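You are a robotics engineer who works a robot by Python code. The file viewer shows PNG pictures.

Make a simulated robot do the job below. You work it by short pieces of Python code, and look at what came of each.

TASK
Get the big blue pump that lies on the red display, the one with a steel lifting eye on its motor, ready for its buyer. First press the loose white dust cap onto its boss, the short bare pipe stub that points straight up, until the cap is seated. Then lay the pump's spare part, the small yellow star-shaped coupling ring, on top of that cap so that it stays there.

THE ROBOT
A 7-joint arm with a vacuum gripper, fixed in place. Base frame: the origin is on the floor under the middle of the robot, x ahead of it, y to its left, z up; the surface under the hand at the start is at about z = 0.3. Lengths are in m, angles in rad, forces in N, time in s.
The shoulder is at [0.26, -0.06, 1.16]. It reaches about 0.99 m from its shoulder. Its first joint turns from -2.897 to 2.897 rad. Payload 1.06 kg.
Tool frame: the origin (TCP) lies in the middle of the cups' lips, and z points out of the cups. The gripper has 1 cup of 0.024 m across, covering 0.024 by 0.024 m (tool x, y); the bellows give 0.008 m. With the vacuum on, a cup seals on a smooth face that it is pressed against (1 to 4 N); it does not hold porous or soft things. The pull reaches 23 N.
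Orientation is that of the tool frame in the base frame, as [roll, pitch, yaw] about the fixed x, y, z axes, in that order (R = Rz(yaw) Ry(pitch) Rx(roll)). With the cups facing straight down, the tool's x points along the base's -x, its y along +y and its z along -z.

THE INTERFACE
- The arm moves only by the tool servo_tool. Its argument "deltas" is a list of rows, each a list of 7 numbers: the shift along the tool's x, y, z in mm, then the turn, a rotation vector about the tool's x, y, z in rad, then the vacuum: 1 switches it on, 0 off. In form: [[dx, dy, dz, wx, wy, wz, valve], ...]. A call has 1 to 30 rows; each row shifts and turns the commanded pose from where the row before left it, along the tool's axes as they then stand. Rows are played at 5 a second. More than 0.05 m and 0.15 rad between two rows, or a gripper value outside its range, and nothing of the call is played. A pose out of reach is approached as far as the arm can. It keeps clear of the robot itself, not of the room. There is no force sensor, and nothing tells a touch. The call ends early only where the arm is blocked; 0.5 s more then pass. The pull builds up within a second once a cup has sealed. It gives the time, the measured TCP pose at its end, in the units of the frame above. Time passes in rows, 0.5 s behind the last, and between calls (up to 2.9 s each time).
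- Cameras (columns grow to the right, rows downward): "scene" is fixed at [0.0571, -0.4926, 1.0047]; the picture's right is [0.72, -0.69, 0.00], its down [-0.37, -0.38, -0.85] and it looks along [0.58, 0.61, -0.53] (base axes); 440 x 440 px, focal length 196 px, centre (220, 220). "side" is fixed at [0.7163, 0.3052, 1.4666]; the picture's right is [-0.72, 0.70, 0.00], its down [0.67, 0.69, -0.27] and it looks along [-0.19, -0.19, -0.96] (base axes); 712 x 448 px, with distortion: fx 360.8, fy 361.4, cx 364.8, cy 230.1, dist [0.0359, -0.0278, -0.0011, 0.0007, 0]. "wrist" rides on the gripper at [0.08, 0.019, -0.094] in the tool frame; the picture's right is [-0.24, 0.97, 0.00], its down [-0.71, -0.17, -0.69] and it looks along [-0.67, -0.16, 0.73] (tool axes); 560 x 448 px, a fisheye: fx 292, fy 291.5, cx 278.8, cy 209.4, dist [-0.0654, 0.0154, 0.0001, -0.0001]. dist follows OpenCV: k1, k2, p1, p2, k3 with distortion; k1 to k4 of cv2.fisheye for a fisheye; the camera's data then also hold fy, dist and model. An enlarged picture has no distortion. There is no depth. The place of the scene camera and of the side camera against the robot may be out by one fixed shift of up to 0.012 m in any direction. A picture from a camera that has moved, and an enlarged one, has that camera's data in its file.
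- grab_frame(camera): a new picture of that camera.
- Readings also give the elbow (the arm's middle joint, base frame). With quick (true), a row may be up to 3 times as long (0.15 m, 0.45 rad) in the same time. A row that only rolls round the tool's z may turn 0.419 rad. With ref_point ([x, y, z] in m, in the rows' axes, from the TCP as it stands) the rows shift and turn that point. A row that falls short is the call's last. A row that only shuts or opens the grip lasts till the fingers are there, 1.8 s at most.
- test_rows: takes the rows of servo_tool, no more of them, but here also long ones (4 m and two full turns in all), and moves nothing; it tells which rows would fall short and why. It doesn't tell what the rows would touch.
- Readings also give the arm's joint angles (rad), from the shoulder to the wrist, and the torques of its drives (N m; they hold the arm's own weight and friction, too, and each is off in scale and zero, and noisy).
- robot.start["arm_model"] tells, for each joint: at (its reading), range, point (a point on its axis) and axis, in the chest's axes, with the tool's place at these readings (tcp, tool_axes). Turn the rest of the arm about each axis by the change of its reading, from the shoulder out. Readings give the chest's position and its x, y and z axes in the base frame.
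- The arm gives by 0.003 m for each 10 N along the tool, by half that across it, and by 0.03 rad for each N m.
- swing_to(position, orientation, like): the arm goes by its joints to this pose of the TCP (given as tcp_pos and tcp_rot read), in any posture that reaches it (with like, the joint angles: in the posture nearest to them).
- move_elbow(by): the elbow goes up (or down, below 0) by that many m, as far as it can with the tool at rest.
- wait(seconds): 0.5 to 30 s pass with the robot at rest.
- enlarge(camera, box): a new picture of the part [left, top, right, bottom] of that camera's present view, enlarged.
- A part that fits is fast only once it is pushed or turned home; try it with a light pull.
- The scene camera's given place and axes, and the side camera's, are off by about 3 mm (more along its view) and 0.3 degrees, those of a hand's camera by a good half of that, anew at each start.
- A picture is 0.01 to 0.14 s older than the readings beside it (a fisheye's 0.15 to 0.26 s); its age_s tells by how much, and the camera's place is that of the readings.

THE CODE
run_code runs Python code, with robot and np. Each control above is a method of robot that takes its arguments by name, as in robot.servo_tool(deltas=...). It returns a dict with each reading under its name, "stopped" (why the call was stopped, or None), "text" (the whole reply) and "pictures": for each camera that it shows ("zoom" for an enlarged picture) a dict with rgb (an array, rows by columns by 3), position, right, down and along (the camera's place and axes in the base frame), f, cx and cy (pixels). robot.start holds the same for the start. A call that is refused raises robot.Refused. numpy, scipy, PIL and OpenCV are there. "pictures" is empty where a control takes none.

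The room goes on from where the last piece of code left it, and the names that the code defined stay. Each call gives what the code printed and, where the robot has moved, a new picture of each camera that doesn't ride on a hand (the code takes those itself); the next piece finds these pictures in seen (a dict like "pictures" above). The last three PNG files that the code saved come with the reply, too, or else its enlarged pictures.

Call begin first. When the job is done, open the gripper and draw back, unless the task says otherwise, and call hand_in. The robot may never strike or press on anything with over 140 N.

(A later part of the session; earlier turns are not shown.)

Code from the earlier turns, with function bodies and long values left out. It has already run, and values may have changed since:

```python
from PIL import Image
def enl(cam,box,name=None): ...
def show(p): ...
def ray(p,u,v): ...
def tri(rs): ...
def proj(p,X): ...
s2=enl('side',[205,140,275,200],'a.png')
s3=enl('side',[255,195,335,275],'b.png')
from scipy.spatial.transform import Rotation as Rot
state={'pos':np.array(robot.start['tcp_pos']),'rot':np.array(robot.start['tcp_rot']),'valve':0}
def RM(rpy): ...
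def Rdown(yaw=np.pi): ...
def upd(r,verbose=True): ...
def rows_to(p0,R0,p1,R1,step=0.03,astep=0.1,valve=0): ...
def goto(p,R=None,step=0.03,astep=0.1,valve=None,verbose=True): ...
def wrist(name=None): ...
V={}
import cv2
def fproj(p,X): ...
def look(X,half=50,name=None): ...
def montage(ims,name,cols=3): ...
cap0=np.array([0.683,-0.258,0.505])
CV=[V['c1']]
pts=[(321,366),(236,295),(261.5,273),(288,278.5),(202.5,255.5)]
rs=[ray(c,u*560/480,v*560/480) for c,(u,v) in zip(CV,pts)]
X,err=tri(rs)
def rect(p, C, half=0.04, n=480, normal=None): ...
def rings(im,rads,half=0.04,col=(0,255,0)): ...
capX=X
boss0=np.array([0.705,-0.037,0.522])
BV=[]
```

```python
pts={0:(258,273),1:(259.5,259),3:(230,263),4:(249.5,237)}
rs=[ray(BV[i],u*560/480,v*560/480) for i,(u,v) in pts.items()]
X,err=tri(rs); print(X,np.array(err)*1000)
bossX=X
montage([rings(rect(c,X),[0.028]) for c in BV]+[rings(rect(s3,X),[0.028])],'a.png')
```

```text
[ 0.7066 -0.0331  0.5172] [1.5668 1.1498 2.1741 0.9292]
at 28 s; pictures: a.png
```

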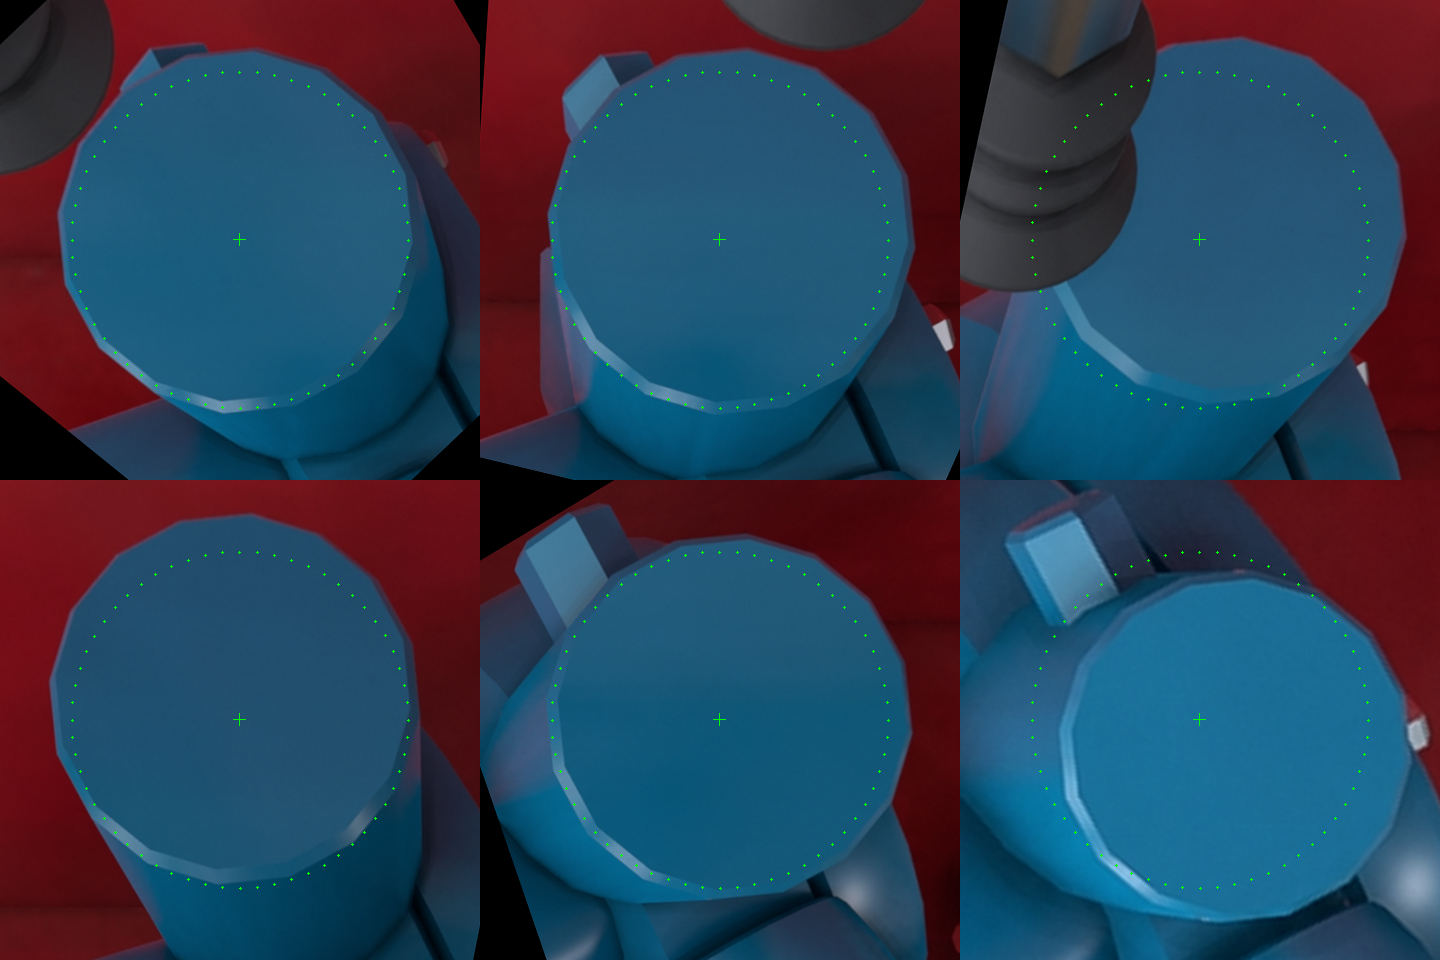

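```python
from scipy.optimize import least_squares
def unrect(C,u,v,half=0.04,n=480):
    return np.array([C[0]-(v-(n-1)/2)/(n/2)*half,C[1]-(u-(n-1)/2)/(n/2)*half,C[2]])
def ray3(p,P):
    d=P-p['position'];return np.array(p['position']),d/np.linalg.norm(d)
bobs=[(239,230.5),(251,231),(263,220),(235,219),(252,237)]
brs=[ray3(BV[i],unrect(bossX,*o)) for i,o in enumerate(bobs)]
X,err=tri(brs);print(X,np.array(err)*1000)
bossX2=X
montage([rings(rect(c,X),[0.0285,0.0295]) for c in BV]+[rings(rect(s3,X),[0.028])],'a.png')
# camera pose in the tool frame
for c in BV+CV[1:]:
    print(c['R'].T@(c['position']-c['tcp']), c['R'].T@c['along'])
```

```text
[ 0.706  -0.0341  0.5222] [0.448  0.5389 0.7391 0.7417 0.9043]
[ 0.0784  0.0199 -0.0936] [-0.666  -0.1605  0.7284]
[ 0.0803  0.0197 -0.0941] [-0.6662 -0.1624  0.7278]
[ 0.0796  0.0202 -0.0927] [-0.6663 -0.1608  0.7282]
[ 0.0798  0.0196 -0.0955] [-0.6665 -0.1607  0.728 ]
[ 0.0804  0.0208 -0.0948] [-0.6662 -0.1616  0.728 ]
[ 0.0784  0.0193 -0.0949] [-0.6657 -0.1616  0.7285]
[ 0.0781  0.0186 -0.0931] [-0.6668 -0.16    0.728 ]
[ 0.0781  0.0204 -0.0941] [-0.6667 -0.1593  0.7281]
[ 0.0808  0.0201 -0.0943] [-0.6654 -0.1606  0.7291]
at 28 s; pictures: a.png
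```

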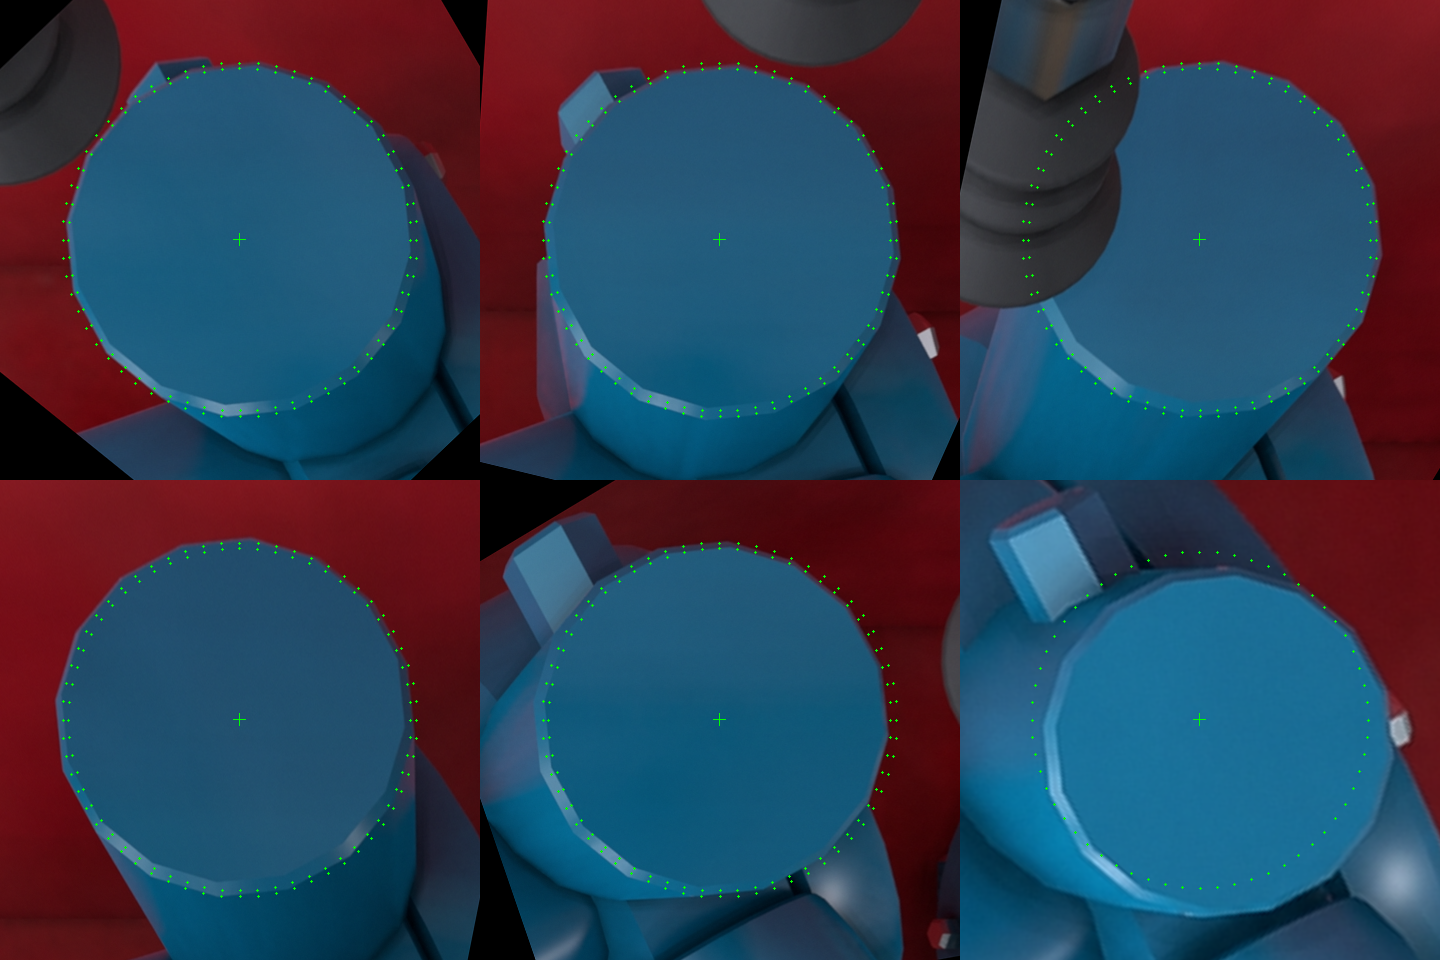

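```python
cobs=[(244.5,240),(244.5,231),(251.5,223),(248.5,234.5),(235,241.5)]
crs=[ray3(CV[i],unrect(capX,*o)) for i,o in enumerate(cobs)]
X,err=tri(crs);print(X,np.array(err)*1000); capX2=X
allv=BV+CV[1:]
camT=np.mean([c['R'].T@(c['position']-c['tcp']) for c in allv],0)
camR=Rot.from_matrix([c['R'].T@np.stack([c['right'],c['down'],c['along']],1) for c in allv]).mean().as_matrix()
print(camT,camR)
cupv=enl('wrist',[238,150,318,230])
def toolcam(p): 
    q=dict(p); q['position']=camT; q['right'],q['down'],q['along']=camR.T; return q
q=toolcam(cupv)
im=cupv['rgb'].copy()
im=np.clip(im.astype(float)*1.8,0,255).astype(np.uint8)
for a in np.arange(0,360,5):
    u,v=proj(q,[0.012*np.cos(np.radians(a)),0.012*np.sin(np.radians(a)),0]); cv2.circle(im,(int(round(u)),int(round(v))),1,(0,255,0),-1)
Image.fromarray(im).save('a.png'); show(cupv)
montage([rings(rect(c,capX2),[0.0178,0.025]) for c in CV],'b.png')
```

```text
[ 0.6897 -0.2616  0.5029] [1.0364 0.3067 0.8673 0.8716 0.91  ]
[ 0.0793  0.0198 -0.0941] [[-0.2343 -0.708  -0.6662]
 [ 0.9722 -0.1703 -0.1608]
 [ 0.0004 -0.6853  0.7282]]
{'position': array([0.6735, 0.0332, 0.6843]), 'right': array([0.9455, 0.3255, 0.0039]), 'down': array([ 0.2349, -0.6907,  0.6839]), 'along': array([ 0.2253, -0.6457, -0.7296]), 'f': 1994.6, 'cx': 285.9, 'cy': 416.7, 'age_s': 0.203} (560, 560, 3)
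at 28 s; pictures: a.png, b.png
```

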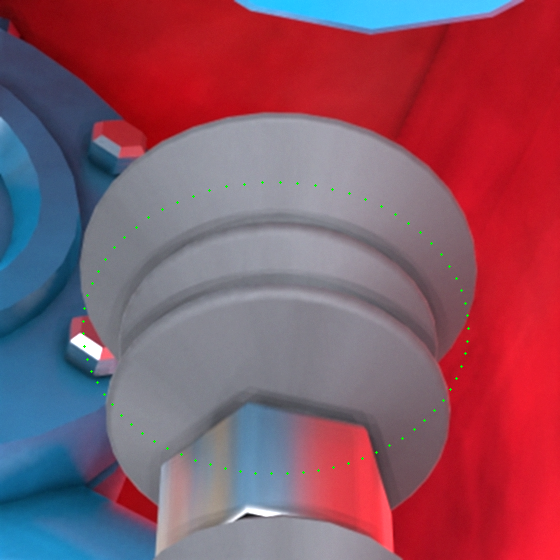

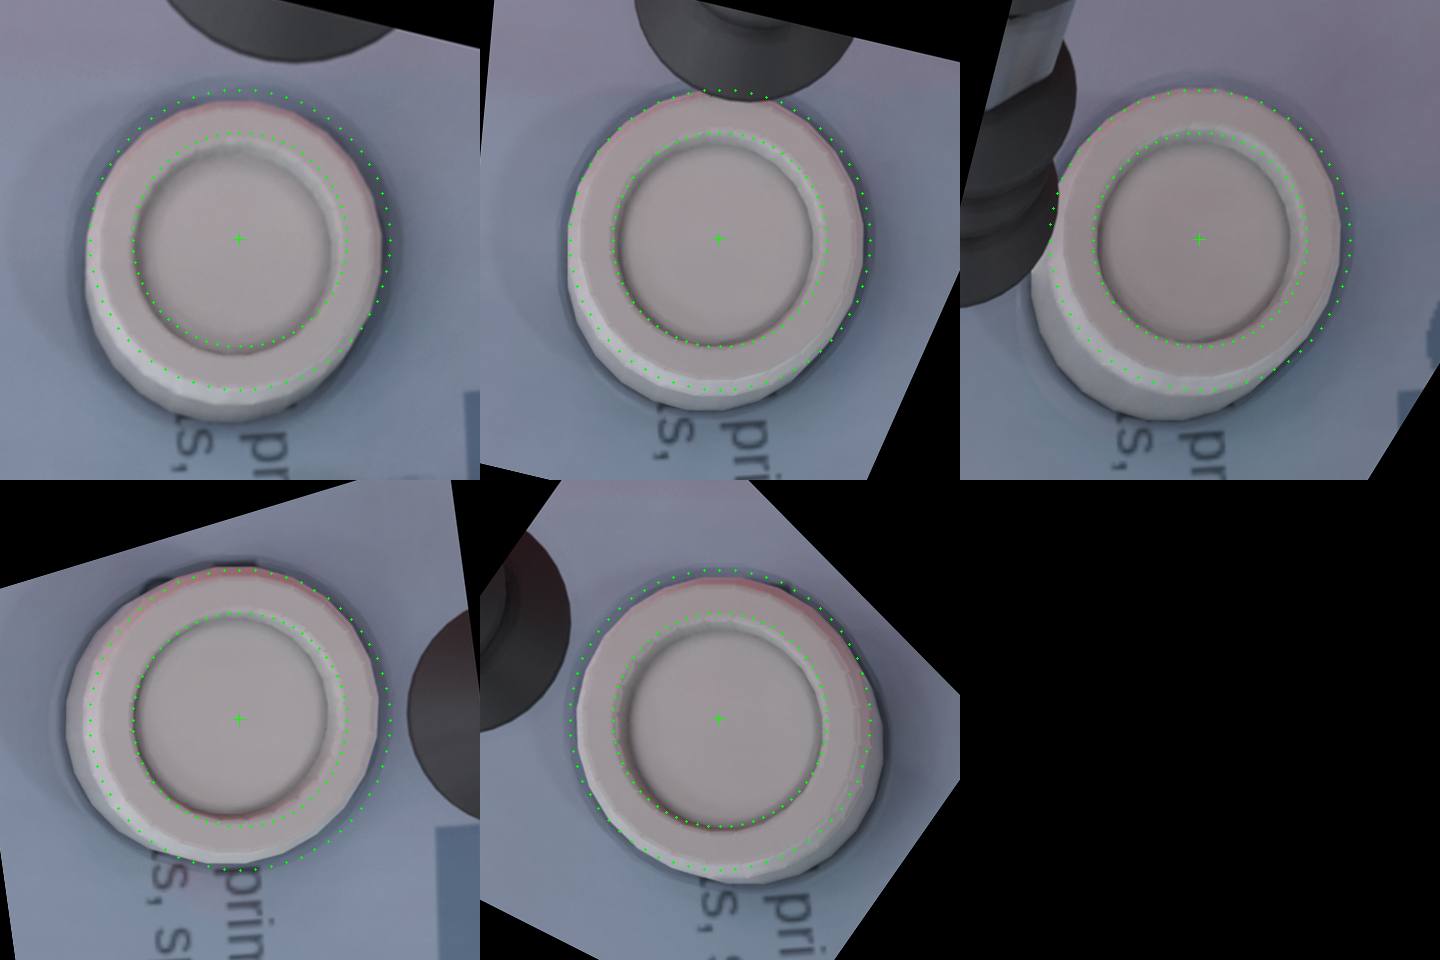

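```python
goto([0.69,-0.15,0.60],Rdown(),astep=0.14)
goto([0.6897,-0.2616,0.57])
goto([0.6897,-0.2616,0.525],step=0.015); upd(robot.wait(seconds=0.6))
def dproj(cam,X):
    if cam=='scene':
        p=robot.start['pictures']['scene']; return proj(p,X)
    p=robot.start['pictures']['side']; d=np.array(X)-p['position']
    x=(d@p['right'])/(d@p['along']); y=(d@p['down'])/(d@p['along']); k=p['dist']; r2=x*x+y*y
    s=1+k[0]*r2+k[1]*r2*r2
    return np.array([p['cx']+p['f']*x*s,p['cy']+p['fy']*y*s])
def fixed(cam,X,half):
    u,v=dproj(cam,X); return enl(cam,[int(u-half),int(v-half),int(u+half),int(v+half)])
def three(X,pre=''):
    a=fixed('side',X,25); b=fixed('scene',X,20); c=look(X,65)
    Image.fromarray(cv2.resize(a['rgb'],None,fx=2,fy=2,interpolation=cv2.INTER_CUBIC)).save('a.png')
    Image.fromarray(cv2.resize(b['rgb'],None,fx=2,fy=2,interpolation=cv2.INTER_CUBIC)).save('b.png')
    Image.fromarray(c['rgb']).save('c.png')
    return a,b,c
H1=three([0.686,-0.26,0.51])
for h in H1: show(h)
```

```text
t 29.7 pos [0.6919, -0.15, 0.6015] rot [-3.141, -0.004, -3.139] stop None 
  q [0.04, 1.464, -0.038, 1.628, 0.602, 0.063, -0.649] tau [1.15, -15.76, -1.25, -1.33, 0.09, 0.22, 0.02] elb [0.6782, -0.0806, 1.1642]
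t 30.9 pos [0.6874, -0.2626, 0.5704] rot [-3.139, 0.007, -3.139] stop None 
  q [0.267, 1.55, -0.051, 1.482, 0.466, 0.115, -0.735] tau [1.31, -16.47, -1.25, -0.5, 0.06, -0.04, 0.01] elb [0.6572, -0.1693, 1.1304]
t 32.2 pos [0.6908, -0.259, 0.5235] rot [3.137, -0.005, 3.141] stop None 
  q [0.255, 1.665, -0.061, 1.344, 0.447, 0.148, -0.693] tau [1.21, -16.27, -1.2, -1.87, 0.0, -0.06, -0.04] elb [0.6551, -0.1638, 1.0819]
t 32.8 pos [0.691, -0.259, 0.5238] rot [3.137, -0.003, 3.141] stop None 
  q [0.255, 1.665, -0.059, 1.344, 0.447, 0.148, -0.693] tau [1.14, -16.15, -0.56, -1.5, -0.01, 0.06, 0.02] elb [0.6551, -0.1638, 1.0819]
{'position': array([0.7163, 0.3052, 1.4666]), 'right': array([-0.7187,  0.6953,  0.    ]), 'down': array([ 0.6693,  0.6918, -0.271 ]), 'along': array([-0.1884, -0.1947, -0.9626]), 'f': 3258.5, 'cx': 1531.7, 'cy': 709.3, 'age_s': 0.106} (449, 712, 3)
{'position': array([ 0.0571, -0.4926,  1.0047]), 'right': array([ 0.7238, -0.6901,  0.    ]), 'down': array([-0.3666, -0.3845, -0.8472]), 'along': array([ 0.5846,  0.6132, -0.5313]), 'f': 2161.5, 'cx': -594.0, 'cy': -55.0, 'age_s': 0.076} (440, 440, 3)
{'position': array([ 0.6109, -0.2405,  0.6188]), 'right': array([0.2336, 0.9723, 0.0036]), 'down': array([ 0.71  , -0.173 ,  0.6826]), 'along': array([ 0.6643, -0.1569, -0.7308]), 'f': 1166.3, 'cx': 301.5, 'cy': 452.8, 'age_s': 0.212, 'tcp': array([ 0.691 , -0.259 ,  0.5238]), 'R': array([[-1.    ,  0.0006, -0.003 ],
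       [ 0.0006,  1.    ,  0.0046],
       [ 0.003 ,  0.0046, -1.    ]])} (560, 560, 3)
at 33 s; pictures: scene, side, a.png, b.png, c.png
```

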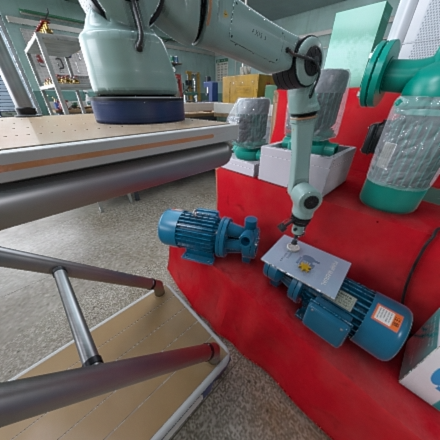

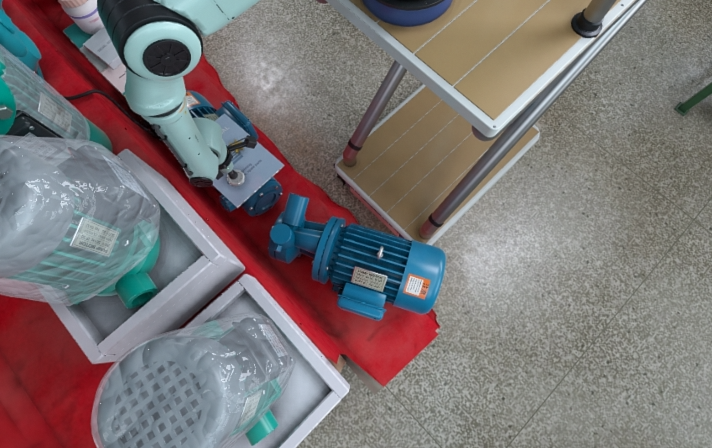

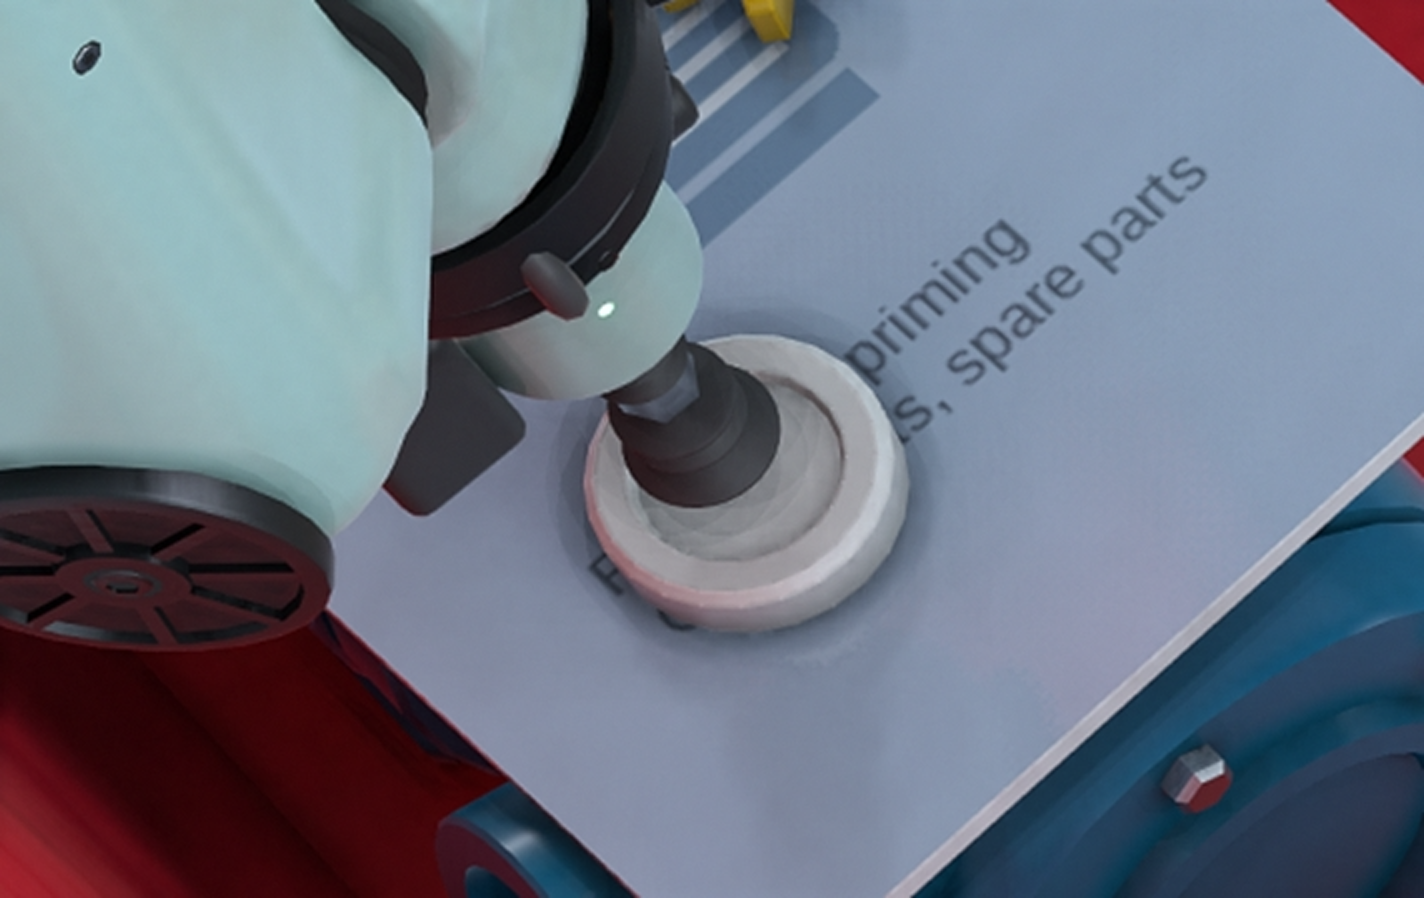

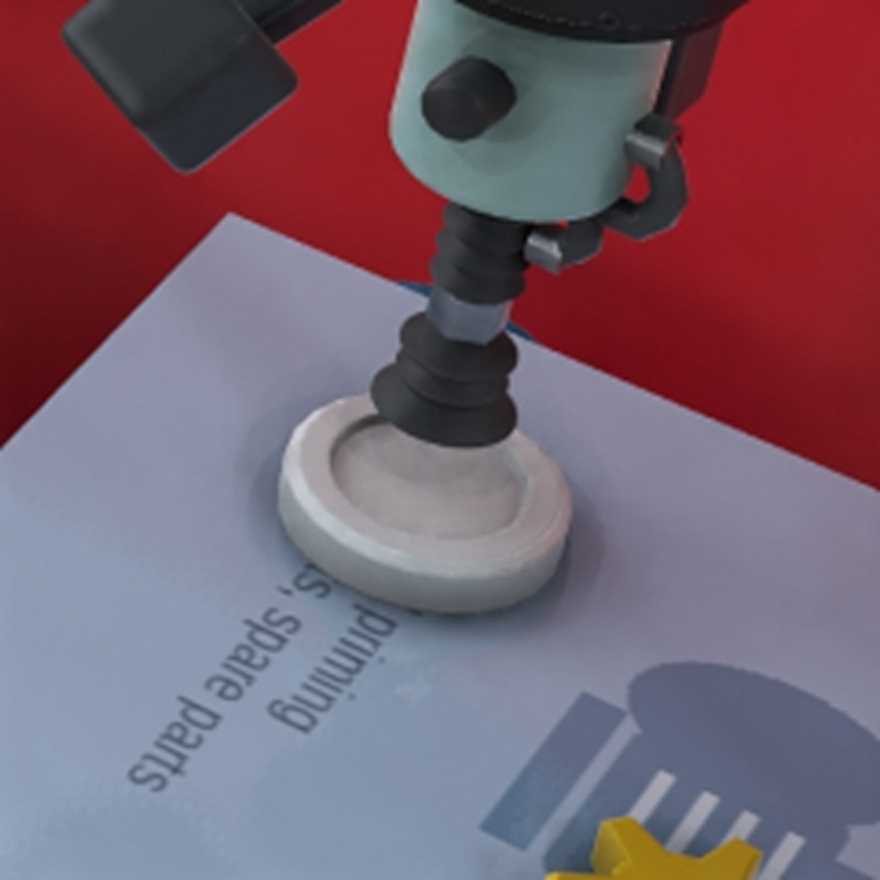

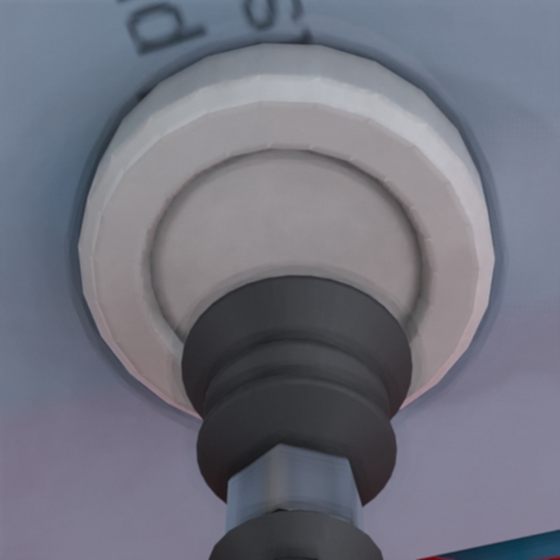

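```python
a,b,c=H1
cup,e=tri([ray(a,701/2-.25,432/2-.25),ray(b,444.5/2-.25,403/2-.25)]); print(cup,e)
cp,e=tri([ray(a,735.5/2-.25,465/2-.25),ray(b,429/2-.25,476.5/2-.25)]); print(cp,e)
print('cup-cap',cup-cp,' tcp-cup',state['pos']-cup, 'cap in robot', cp+state['pos']-cup)
def overlay(p,circs,scale=2,gain=1.3):
    im=cv2.resize(np.clip(p['rgb']*float(gain),0,255).astype(np.uint8),None,fx=scale,fy=scale,interpolation=cv2.INTER_CUBIC)
    for C,r_,col in circs:
        for t in np.arange(0,360,8):
            u,v=(proj(p,np.array(C)+r_*np.array([np.cos(np.radians(t)),np.sin(np.radians(t)),0]))+.5)*scale-.5
            cv2.circle(im,(int(round(u)),int(round(v))),1,col,-1)
    return im
G=(0,255,0);Rr=(255,0,0)
i1=overlay(a,[(cup,0.012,G),(cp,0.0175,Rr)])[280:680,540:960]
i2=overlay(b,[(cup,0.012,G),(cp,0.0175,Rr)])[260:660,220:640]
Image.fromarray(cv2.resize(np.hstack([i1,i2]),None,fx=1.7,fy=1.7)).save('a.png')
```

```text
[ 0.6847 -0.2585  0.5203] [np.float64(0.002821686177318912), np.float64(0.002821686177318826)]
[ 0.6838 -0.2595  0.5046] [np.float64(0.0028987446477776796), np.float64(0.002898744647777491)]
cup-cap [0.0009 0.001  0.0157]  tcp-cup [ 0.0063 -0.0005  0.0035] cap in robot [ 0.6901 -0.26    0.5081]
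at 33 s; pictures: a.png
```

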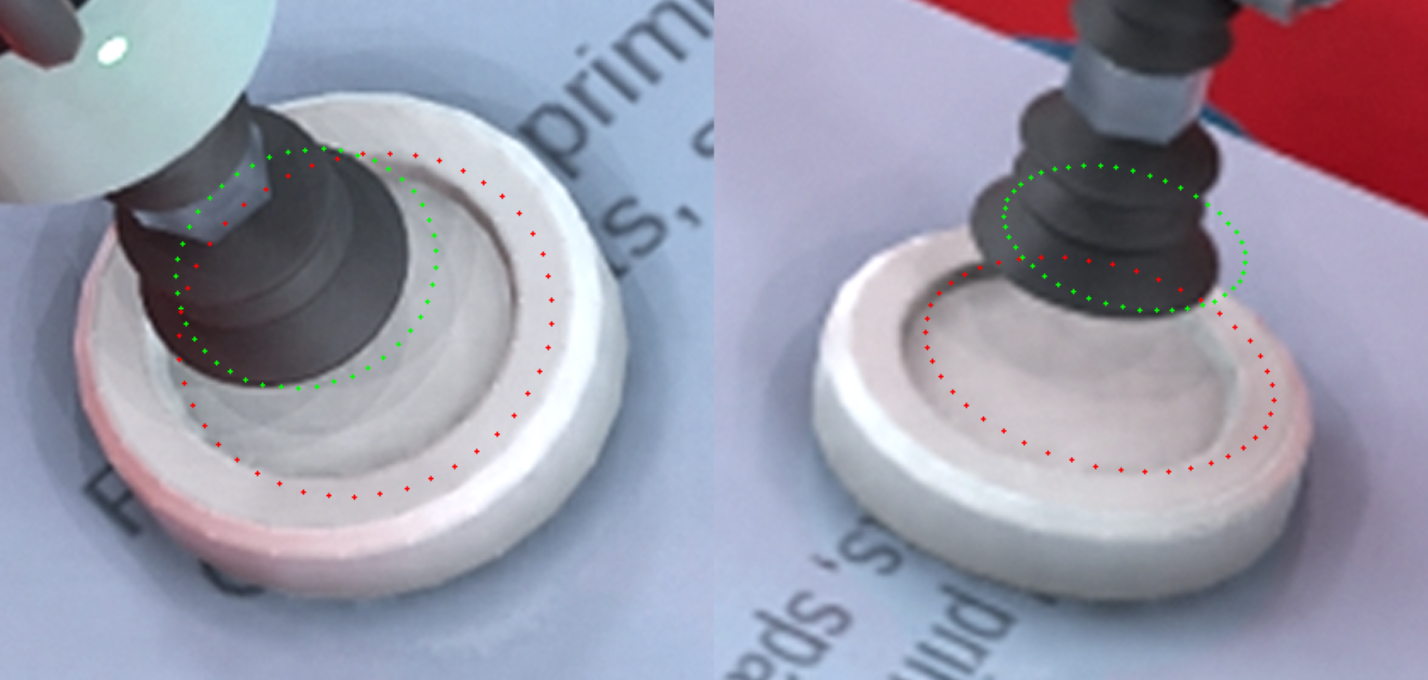

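```python
def rel(d,n=None,valve=None,step=0.005,rv=(0,0,0),settle=0.5):
    # d in base frame (m), relative to the commanded pose
    if valve is None: valve=state['valve']
    state['valve']=valve
    d=np.array(d,float); R=RM(state['rot'])
    yaw=state['rot'][2]; 
    Rc=state.get('Rc'); R=Rc if Rc is not None else R
    rvt=R.T@np.array(rv,float)
    if n is None: n=int(max(1,np.ceil(np.linalg.norm(d)/step-1e-6),np.ceil(np.linalg.norm(rvt)/0.1)))
    rows=[]
    for i in range(n):
        rows.append([*map(float,R.T@d/n*1000),*map(float,rvt/n),valve]); R=R@Rot.from_rotvec(rvt/n).as_matrix()
    while rows:
        r=robot.servo_tool(deltas=rows[:30]); rows=rows[30:]
        if r['stopped']: print('STOPPED',r['stopped']); break
    if settle and not r['stopped']: r=robot.wait(seconds=settle)
    return upd(r)
rel([-0.0009,-0.001,-0.013])
H2=three([0.686,-0.26,0.51])
```

```text
t 34.3 pos [0.6893, -0.2606, 0.5111] rot [3.137, -0.003, 3.141] stop None 
  q [0.241, 1.705, -0.091, 1.283, 0.552, 0.182, -0.775] tau [0.8, -16.16, -1.41, -1.99, -0.02, 0.06, 0.04] elb [0.6511, -0.1581, 1.0655]
at 34 s; pictures: scene, side, a.png, b.png, c.png
```

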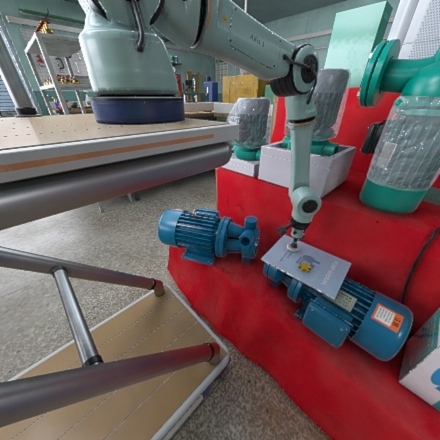

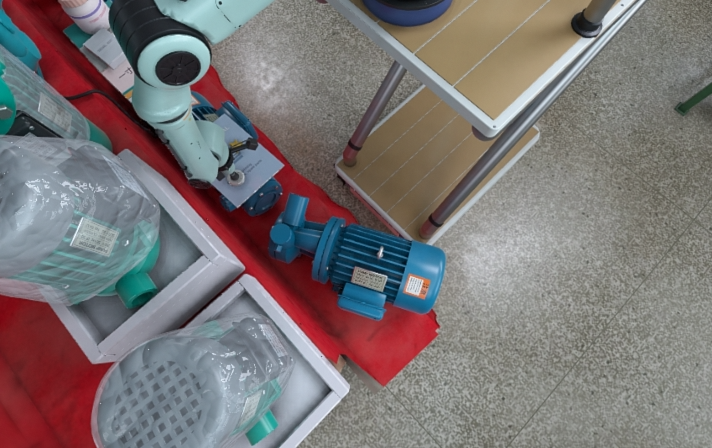

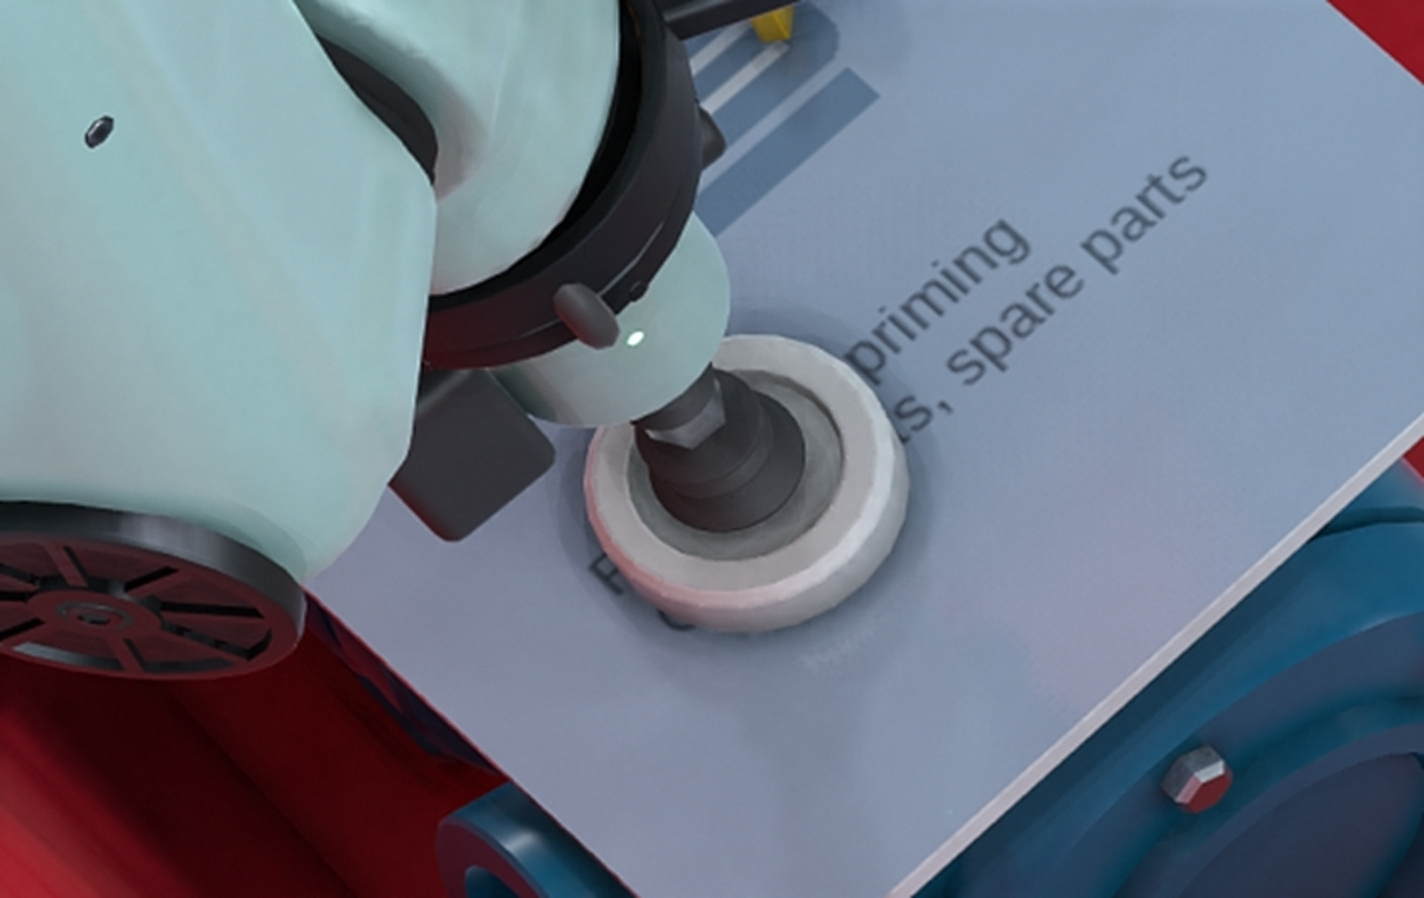

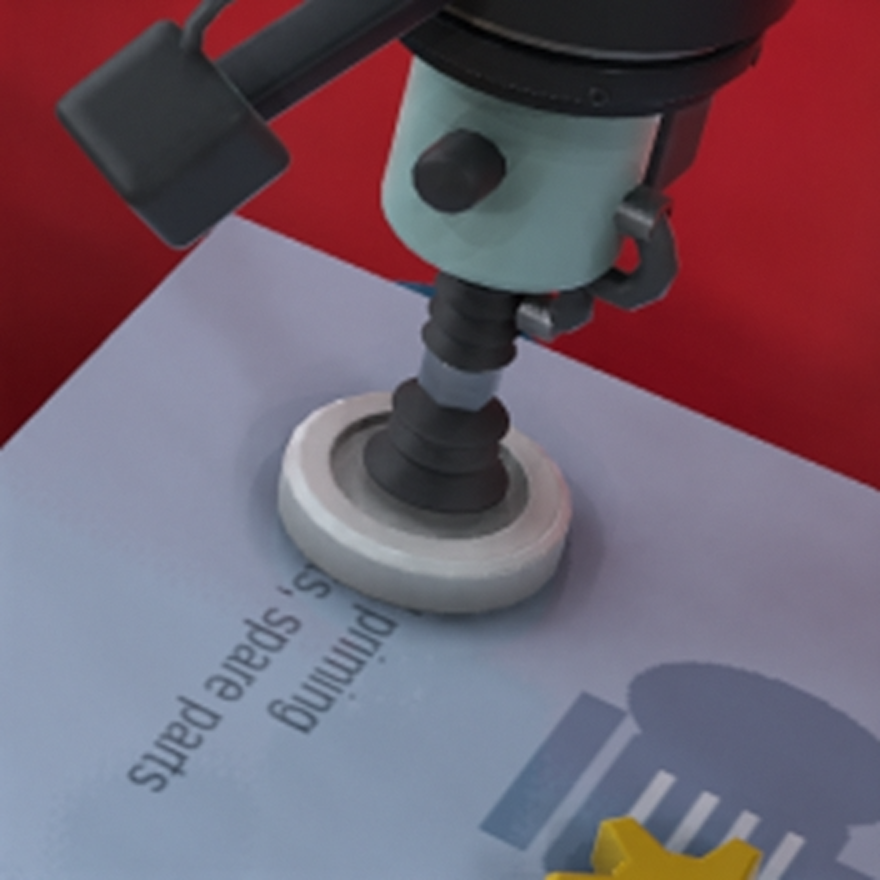

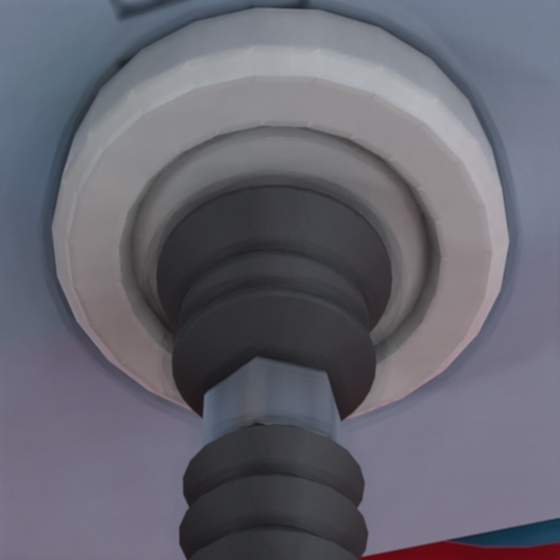

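```python
a,b,c=H2
cup2,e=tri([ray(a,726/2-.25,455/2-.25),ray(b,436.5/2-.25,468/2-.25)]); print(cup2-cp)
rel([0,0.0005,-0.0075],n=4,valve=1,settle=1.0)
H3=three([0.686,-0.26,0.51])
```

```text
[ 0.0001 -0.0009  0.0025]
t 36.3 pos [0.6897, -0.2616, 0.5056] rot [3.139, 0.0, -3.14] stop None 
  q [0.244, 1.717, -0.089, 1.269, 0.548, 0.178, -0.773] tau [-0.57, -6.96, 2.1, -1.43, 0.18, -0.08, 0.04] elb [0.6499, -0.1591, 1.0617]
at 36 s; pictures: scene, side, a.png, b.png, c.png
```

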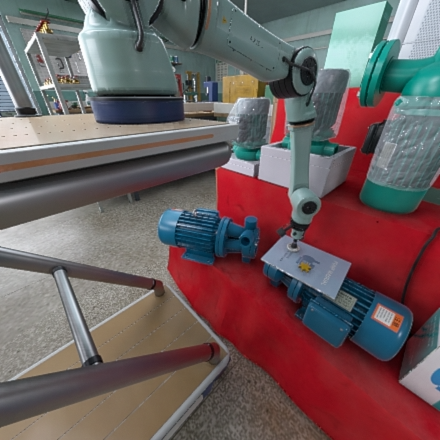

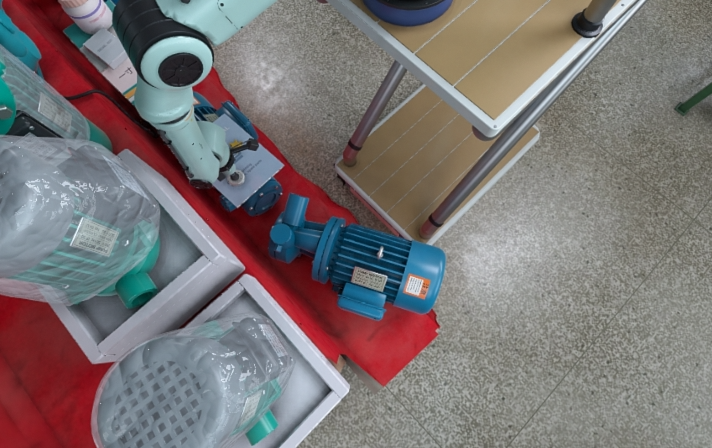

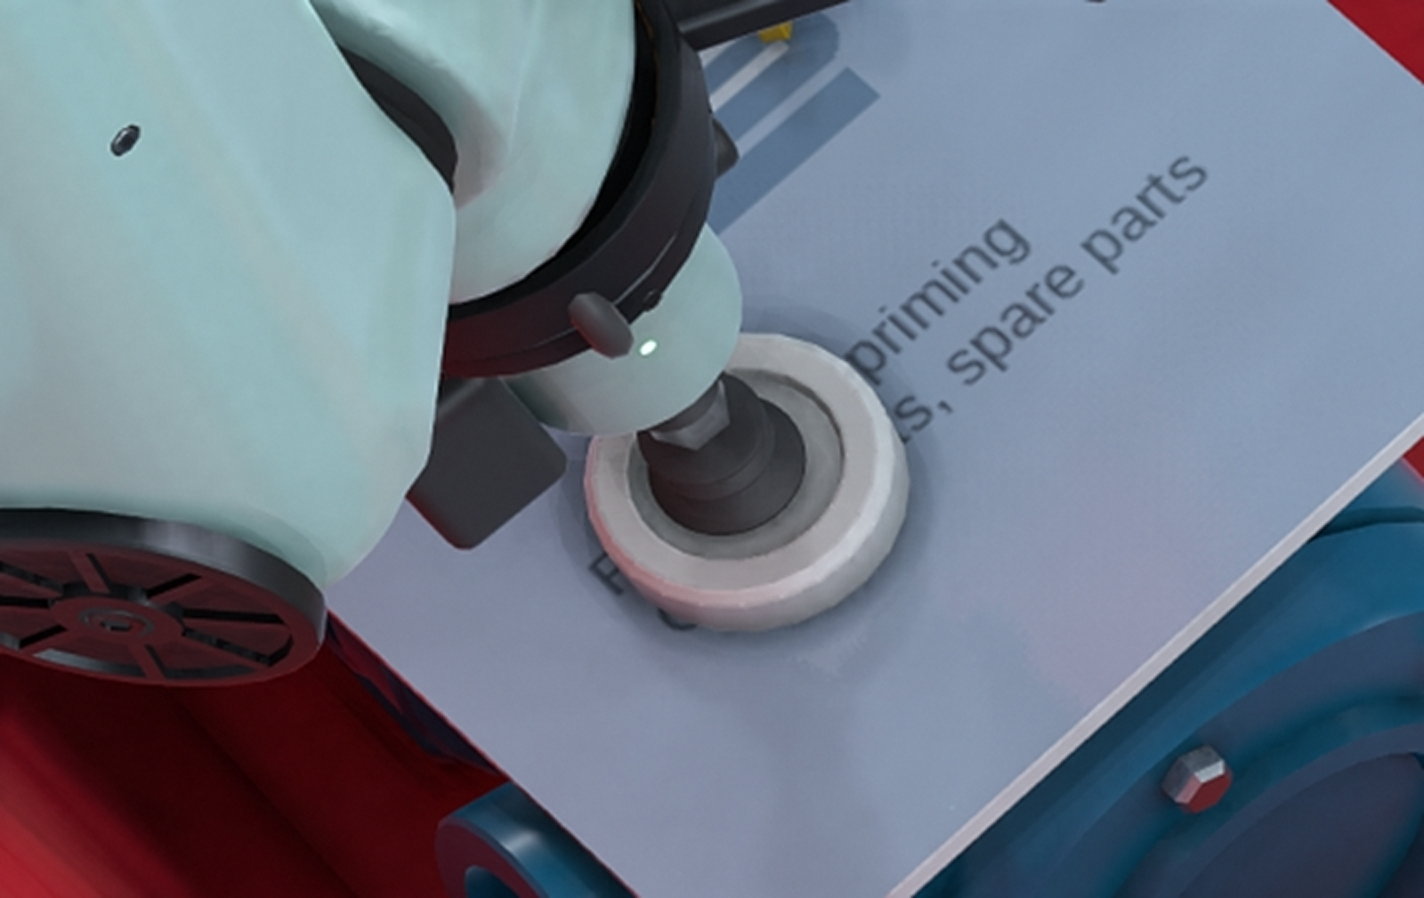

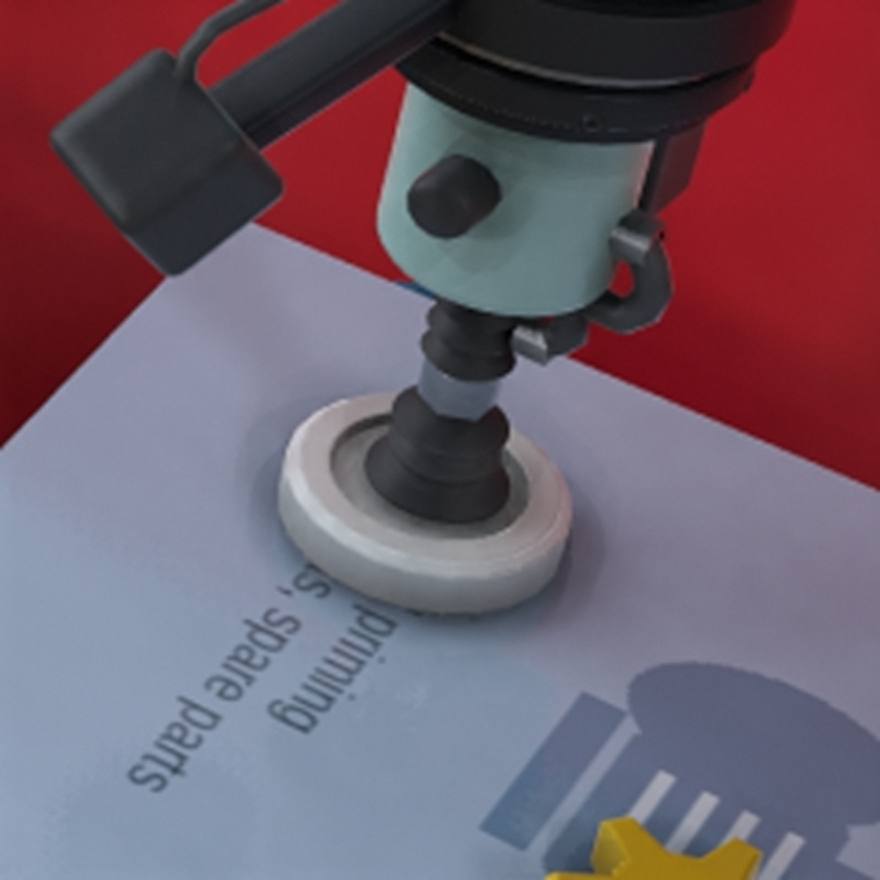

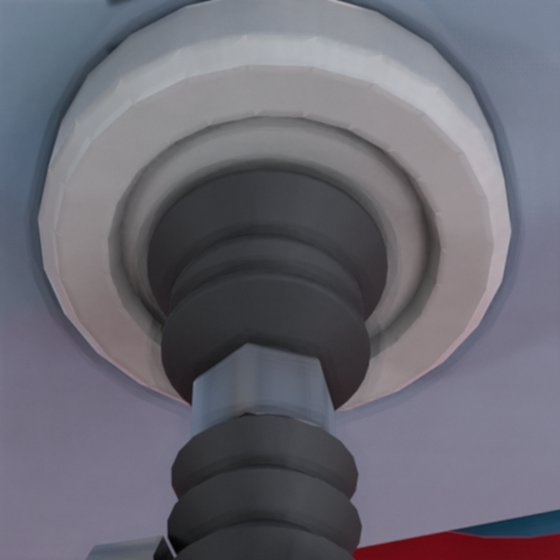

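```python
rel([0,0,0.012],n=6,settle=0)
rel([0,0,0.033],n=5,settle=0.6)
H4=three(state['pos']+[-0.005,0,-0.012])
```

```text
t 37.8 pos [0.6896, -0.2599, 0.5144] rot [3.137, -0.002, 3.141] stop None 
  q [0.243, 1.696, -0.089, 1.293, 0.548, 0.18, -0.773] tau [0.35, -9.46, 1.52, -0.74, 0.16, 0.08, 0.05] elb [0.6532, -0.1606, 1.0663]
t 40.0 pos [0.688, -0.2606, 0.548] rot [3.137, -0.002, 3.141] stop None 
  q [0.248, 1.611, -0.08, 1.395, 0.552, 0.162, -0.792] tau [0.64, -9.48, 1.97, -1.26, 0.14, -0.06, 0.0] elb [0.6605, -0.165, 1.1048]
at 40 s; pictures: scene, side, a.png, b.png, c.png
```

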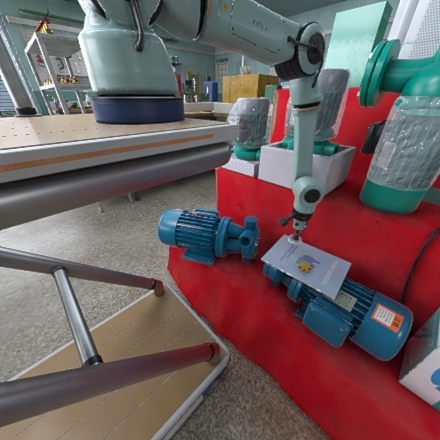

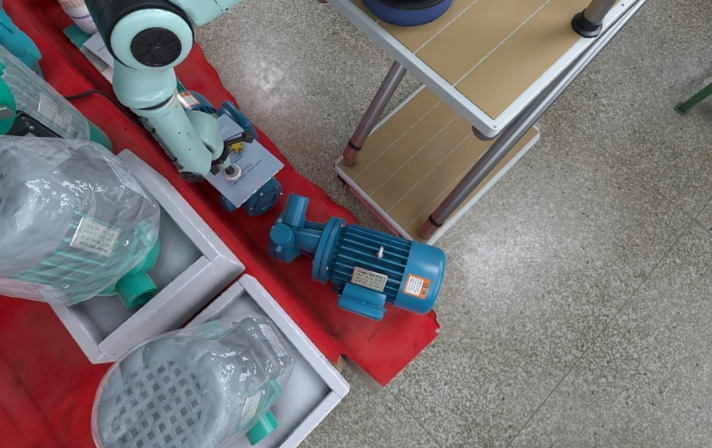

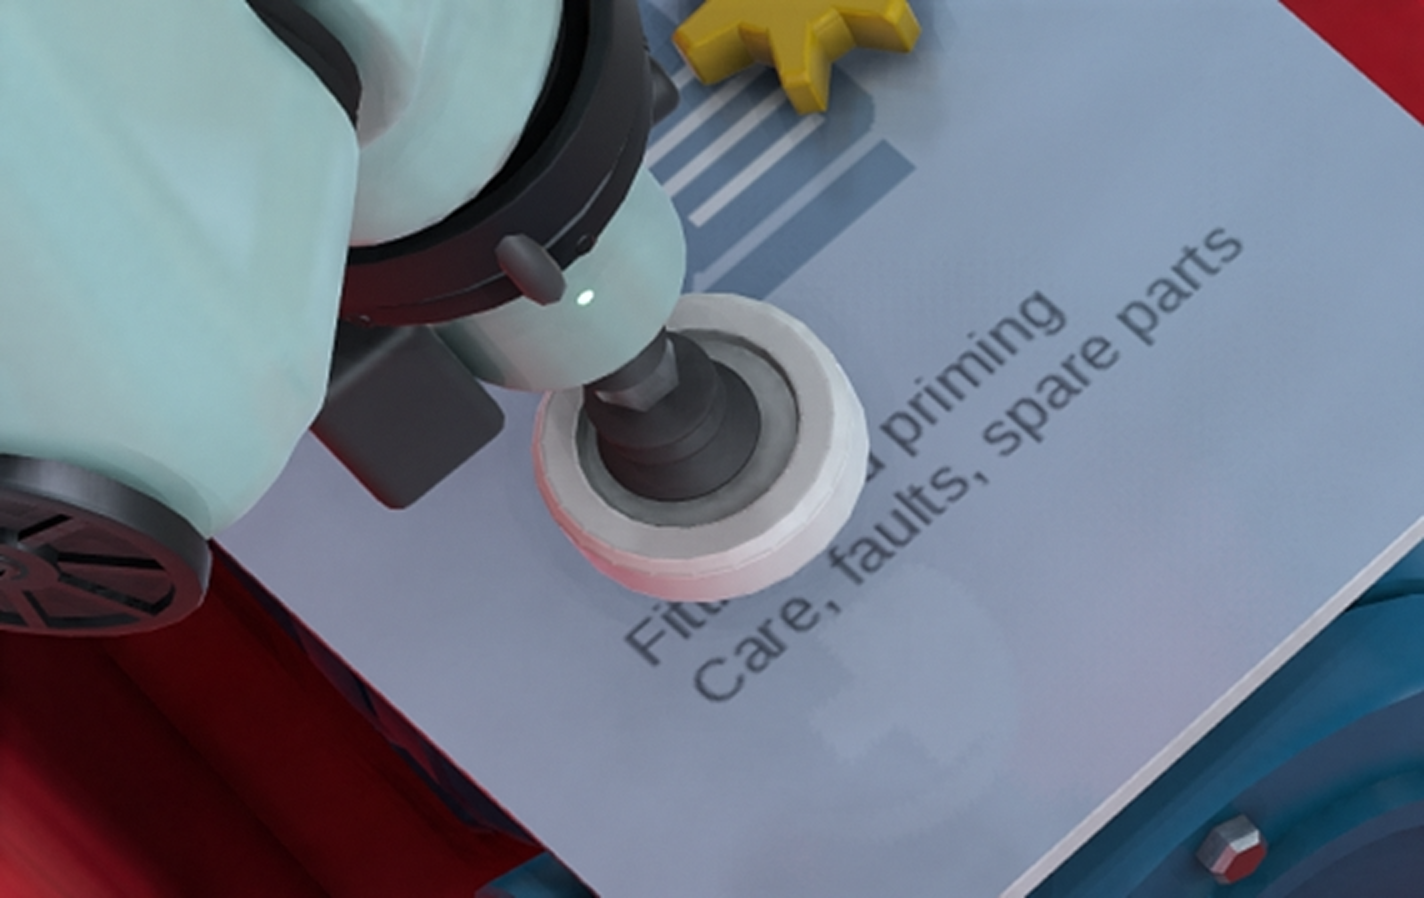

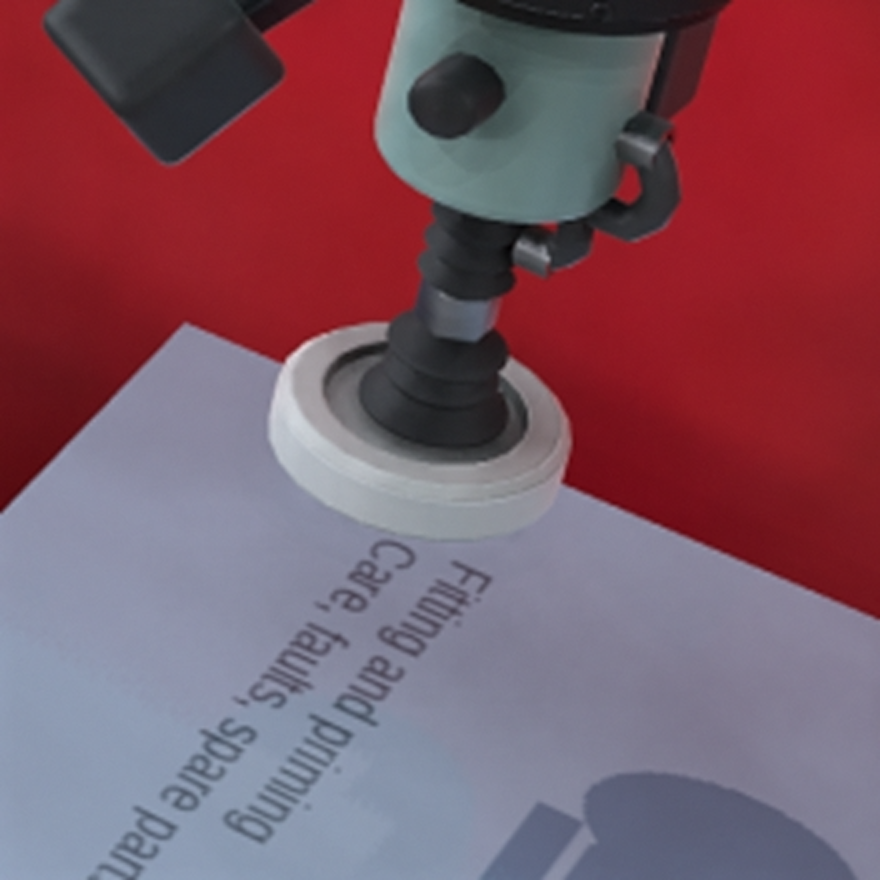

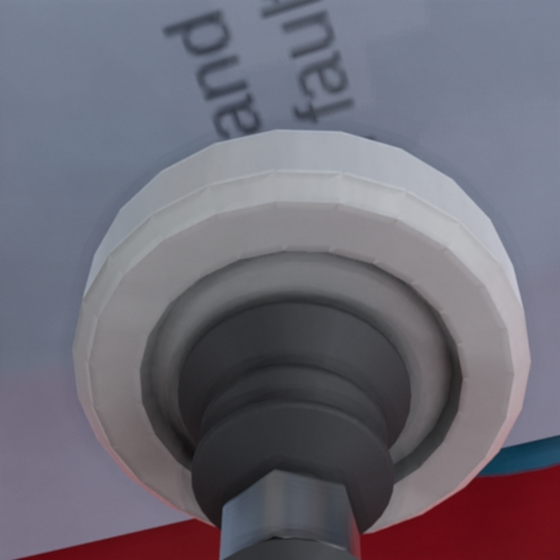

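```python
rel([0,0,0.042],n=3,settle=0)
tgt=np.array([0.706,-0.0345,0.59])
rel(tgt-state['pos'],step=0.02,settle=0.5)
tgt=np.array([0.706,-0.0345,0.555])
rel(tgt-state['pos'],step=0.007,settle=0.6)
H5=three([0.701,-0.034,0.535])
```

```text
t 41.1 pos [0.69, -0.2607, 0.591] rot [3.137, -0.004, 3.141] stop None 
  q [0.25, 1.508, -0.079, 1.504, 0.553, 0.157, -0.803] tau [0.16, -10.14, 1.09, -0.55, 0.1, 0.0, 0.09] elb [0.6615, -0.1666, 1.1477]
t 44.3 pos [0.7063, -0.0335, 0.5887] rot [3.137, -0.002, 3.141] stop None 
  q [-0.232, 1.503, -0.068, 1.557, 0.721, 0.11, -0.492] tau [0.9, -9.19, 1.83, -0.99, 0.07, -0.05, 0.02] elb [0.6653, 0.0343, 1.1475]
t 46.2 pos [0.7054, -0.0347, 0.5565] rot [3.137, -0.002, 3.141] stop None 
  q [-0.23, 1.581, -0.066, 1.475, 0.709, 0.112, -0.475] tau [0.43, -9.45, 1.15, -0.47, 0.04, -0.06, -0.05] elb [0.6634, 0.0309, 1.1137]
at 46 s; pictures: scene, side, a.png, b.png, c.png
```

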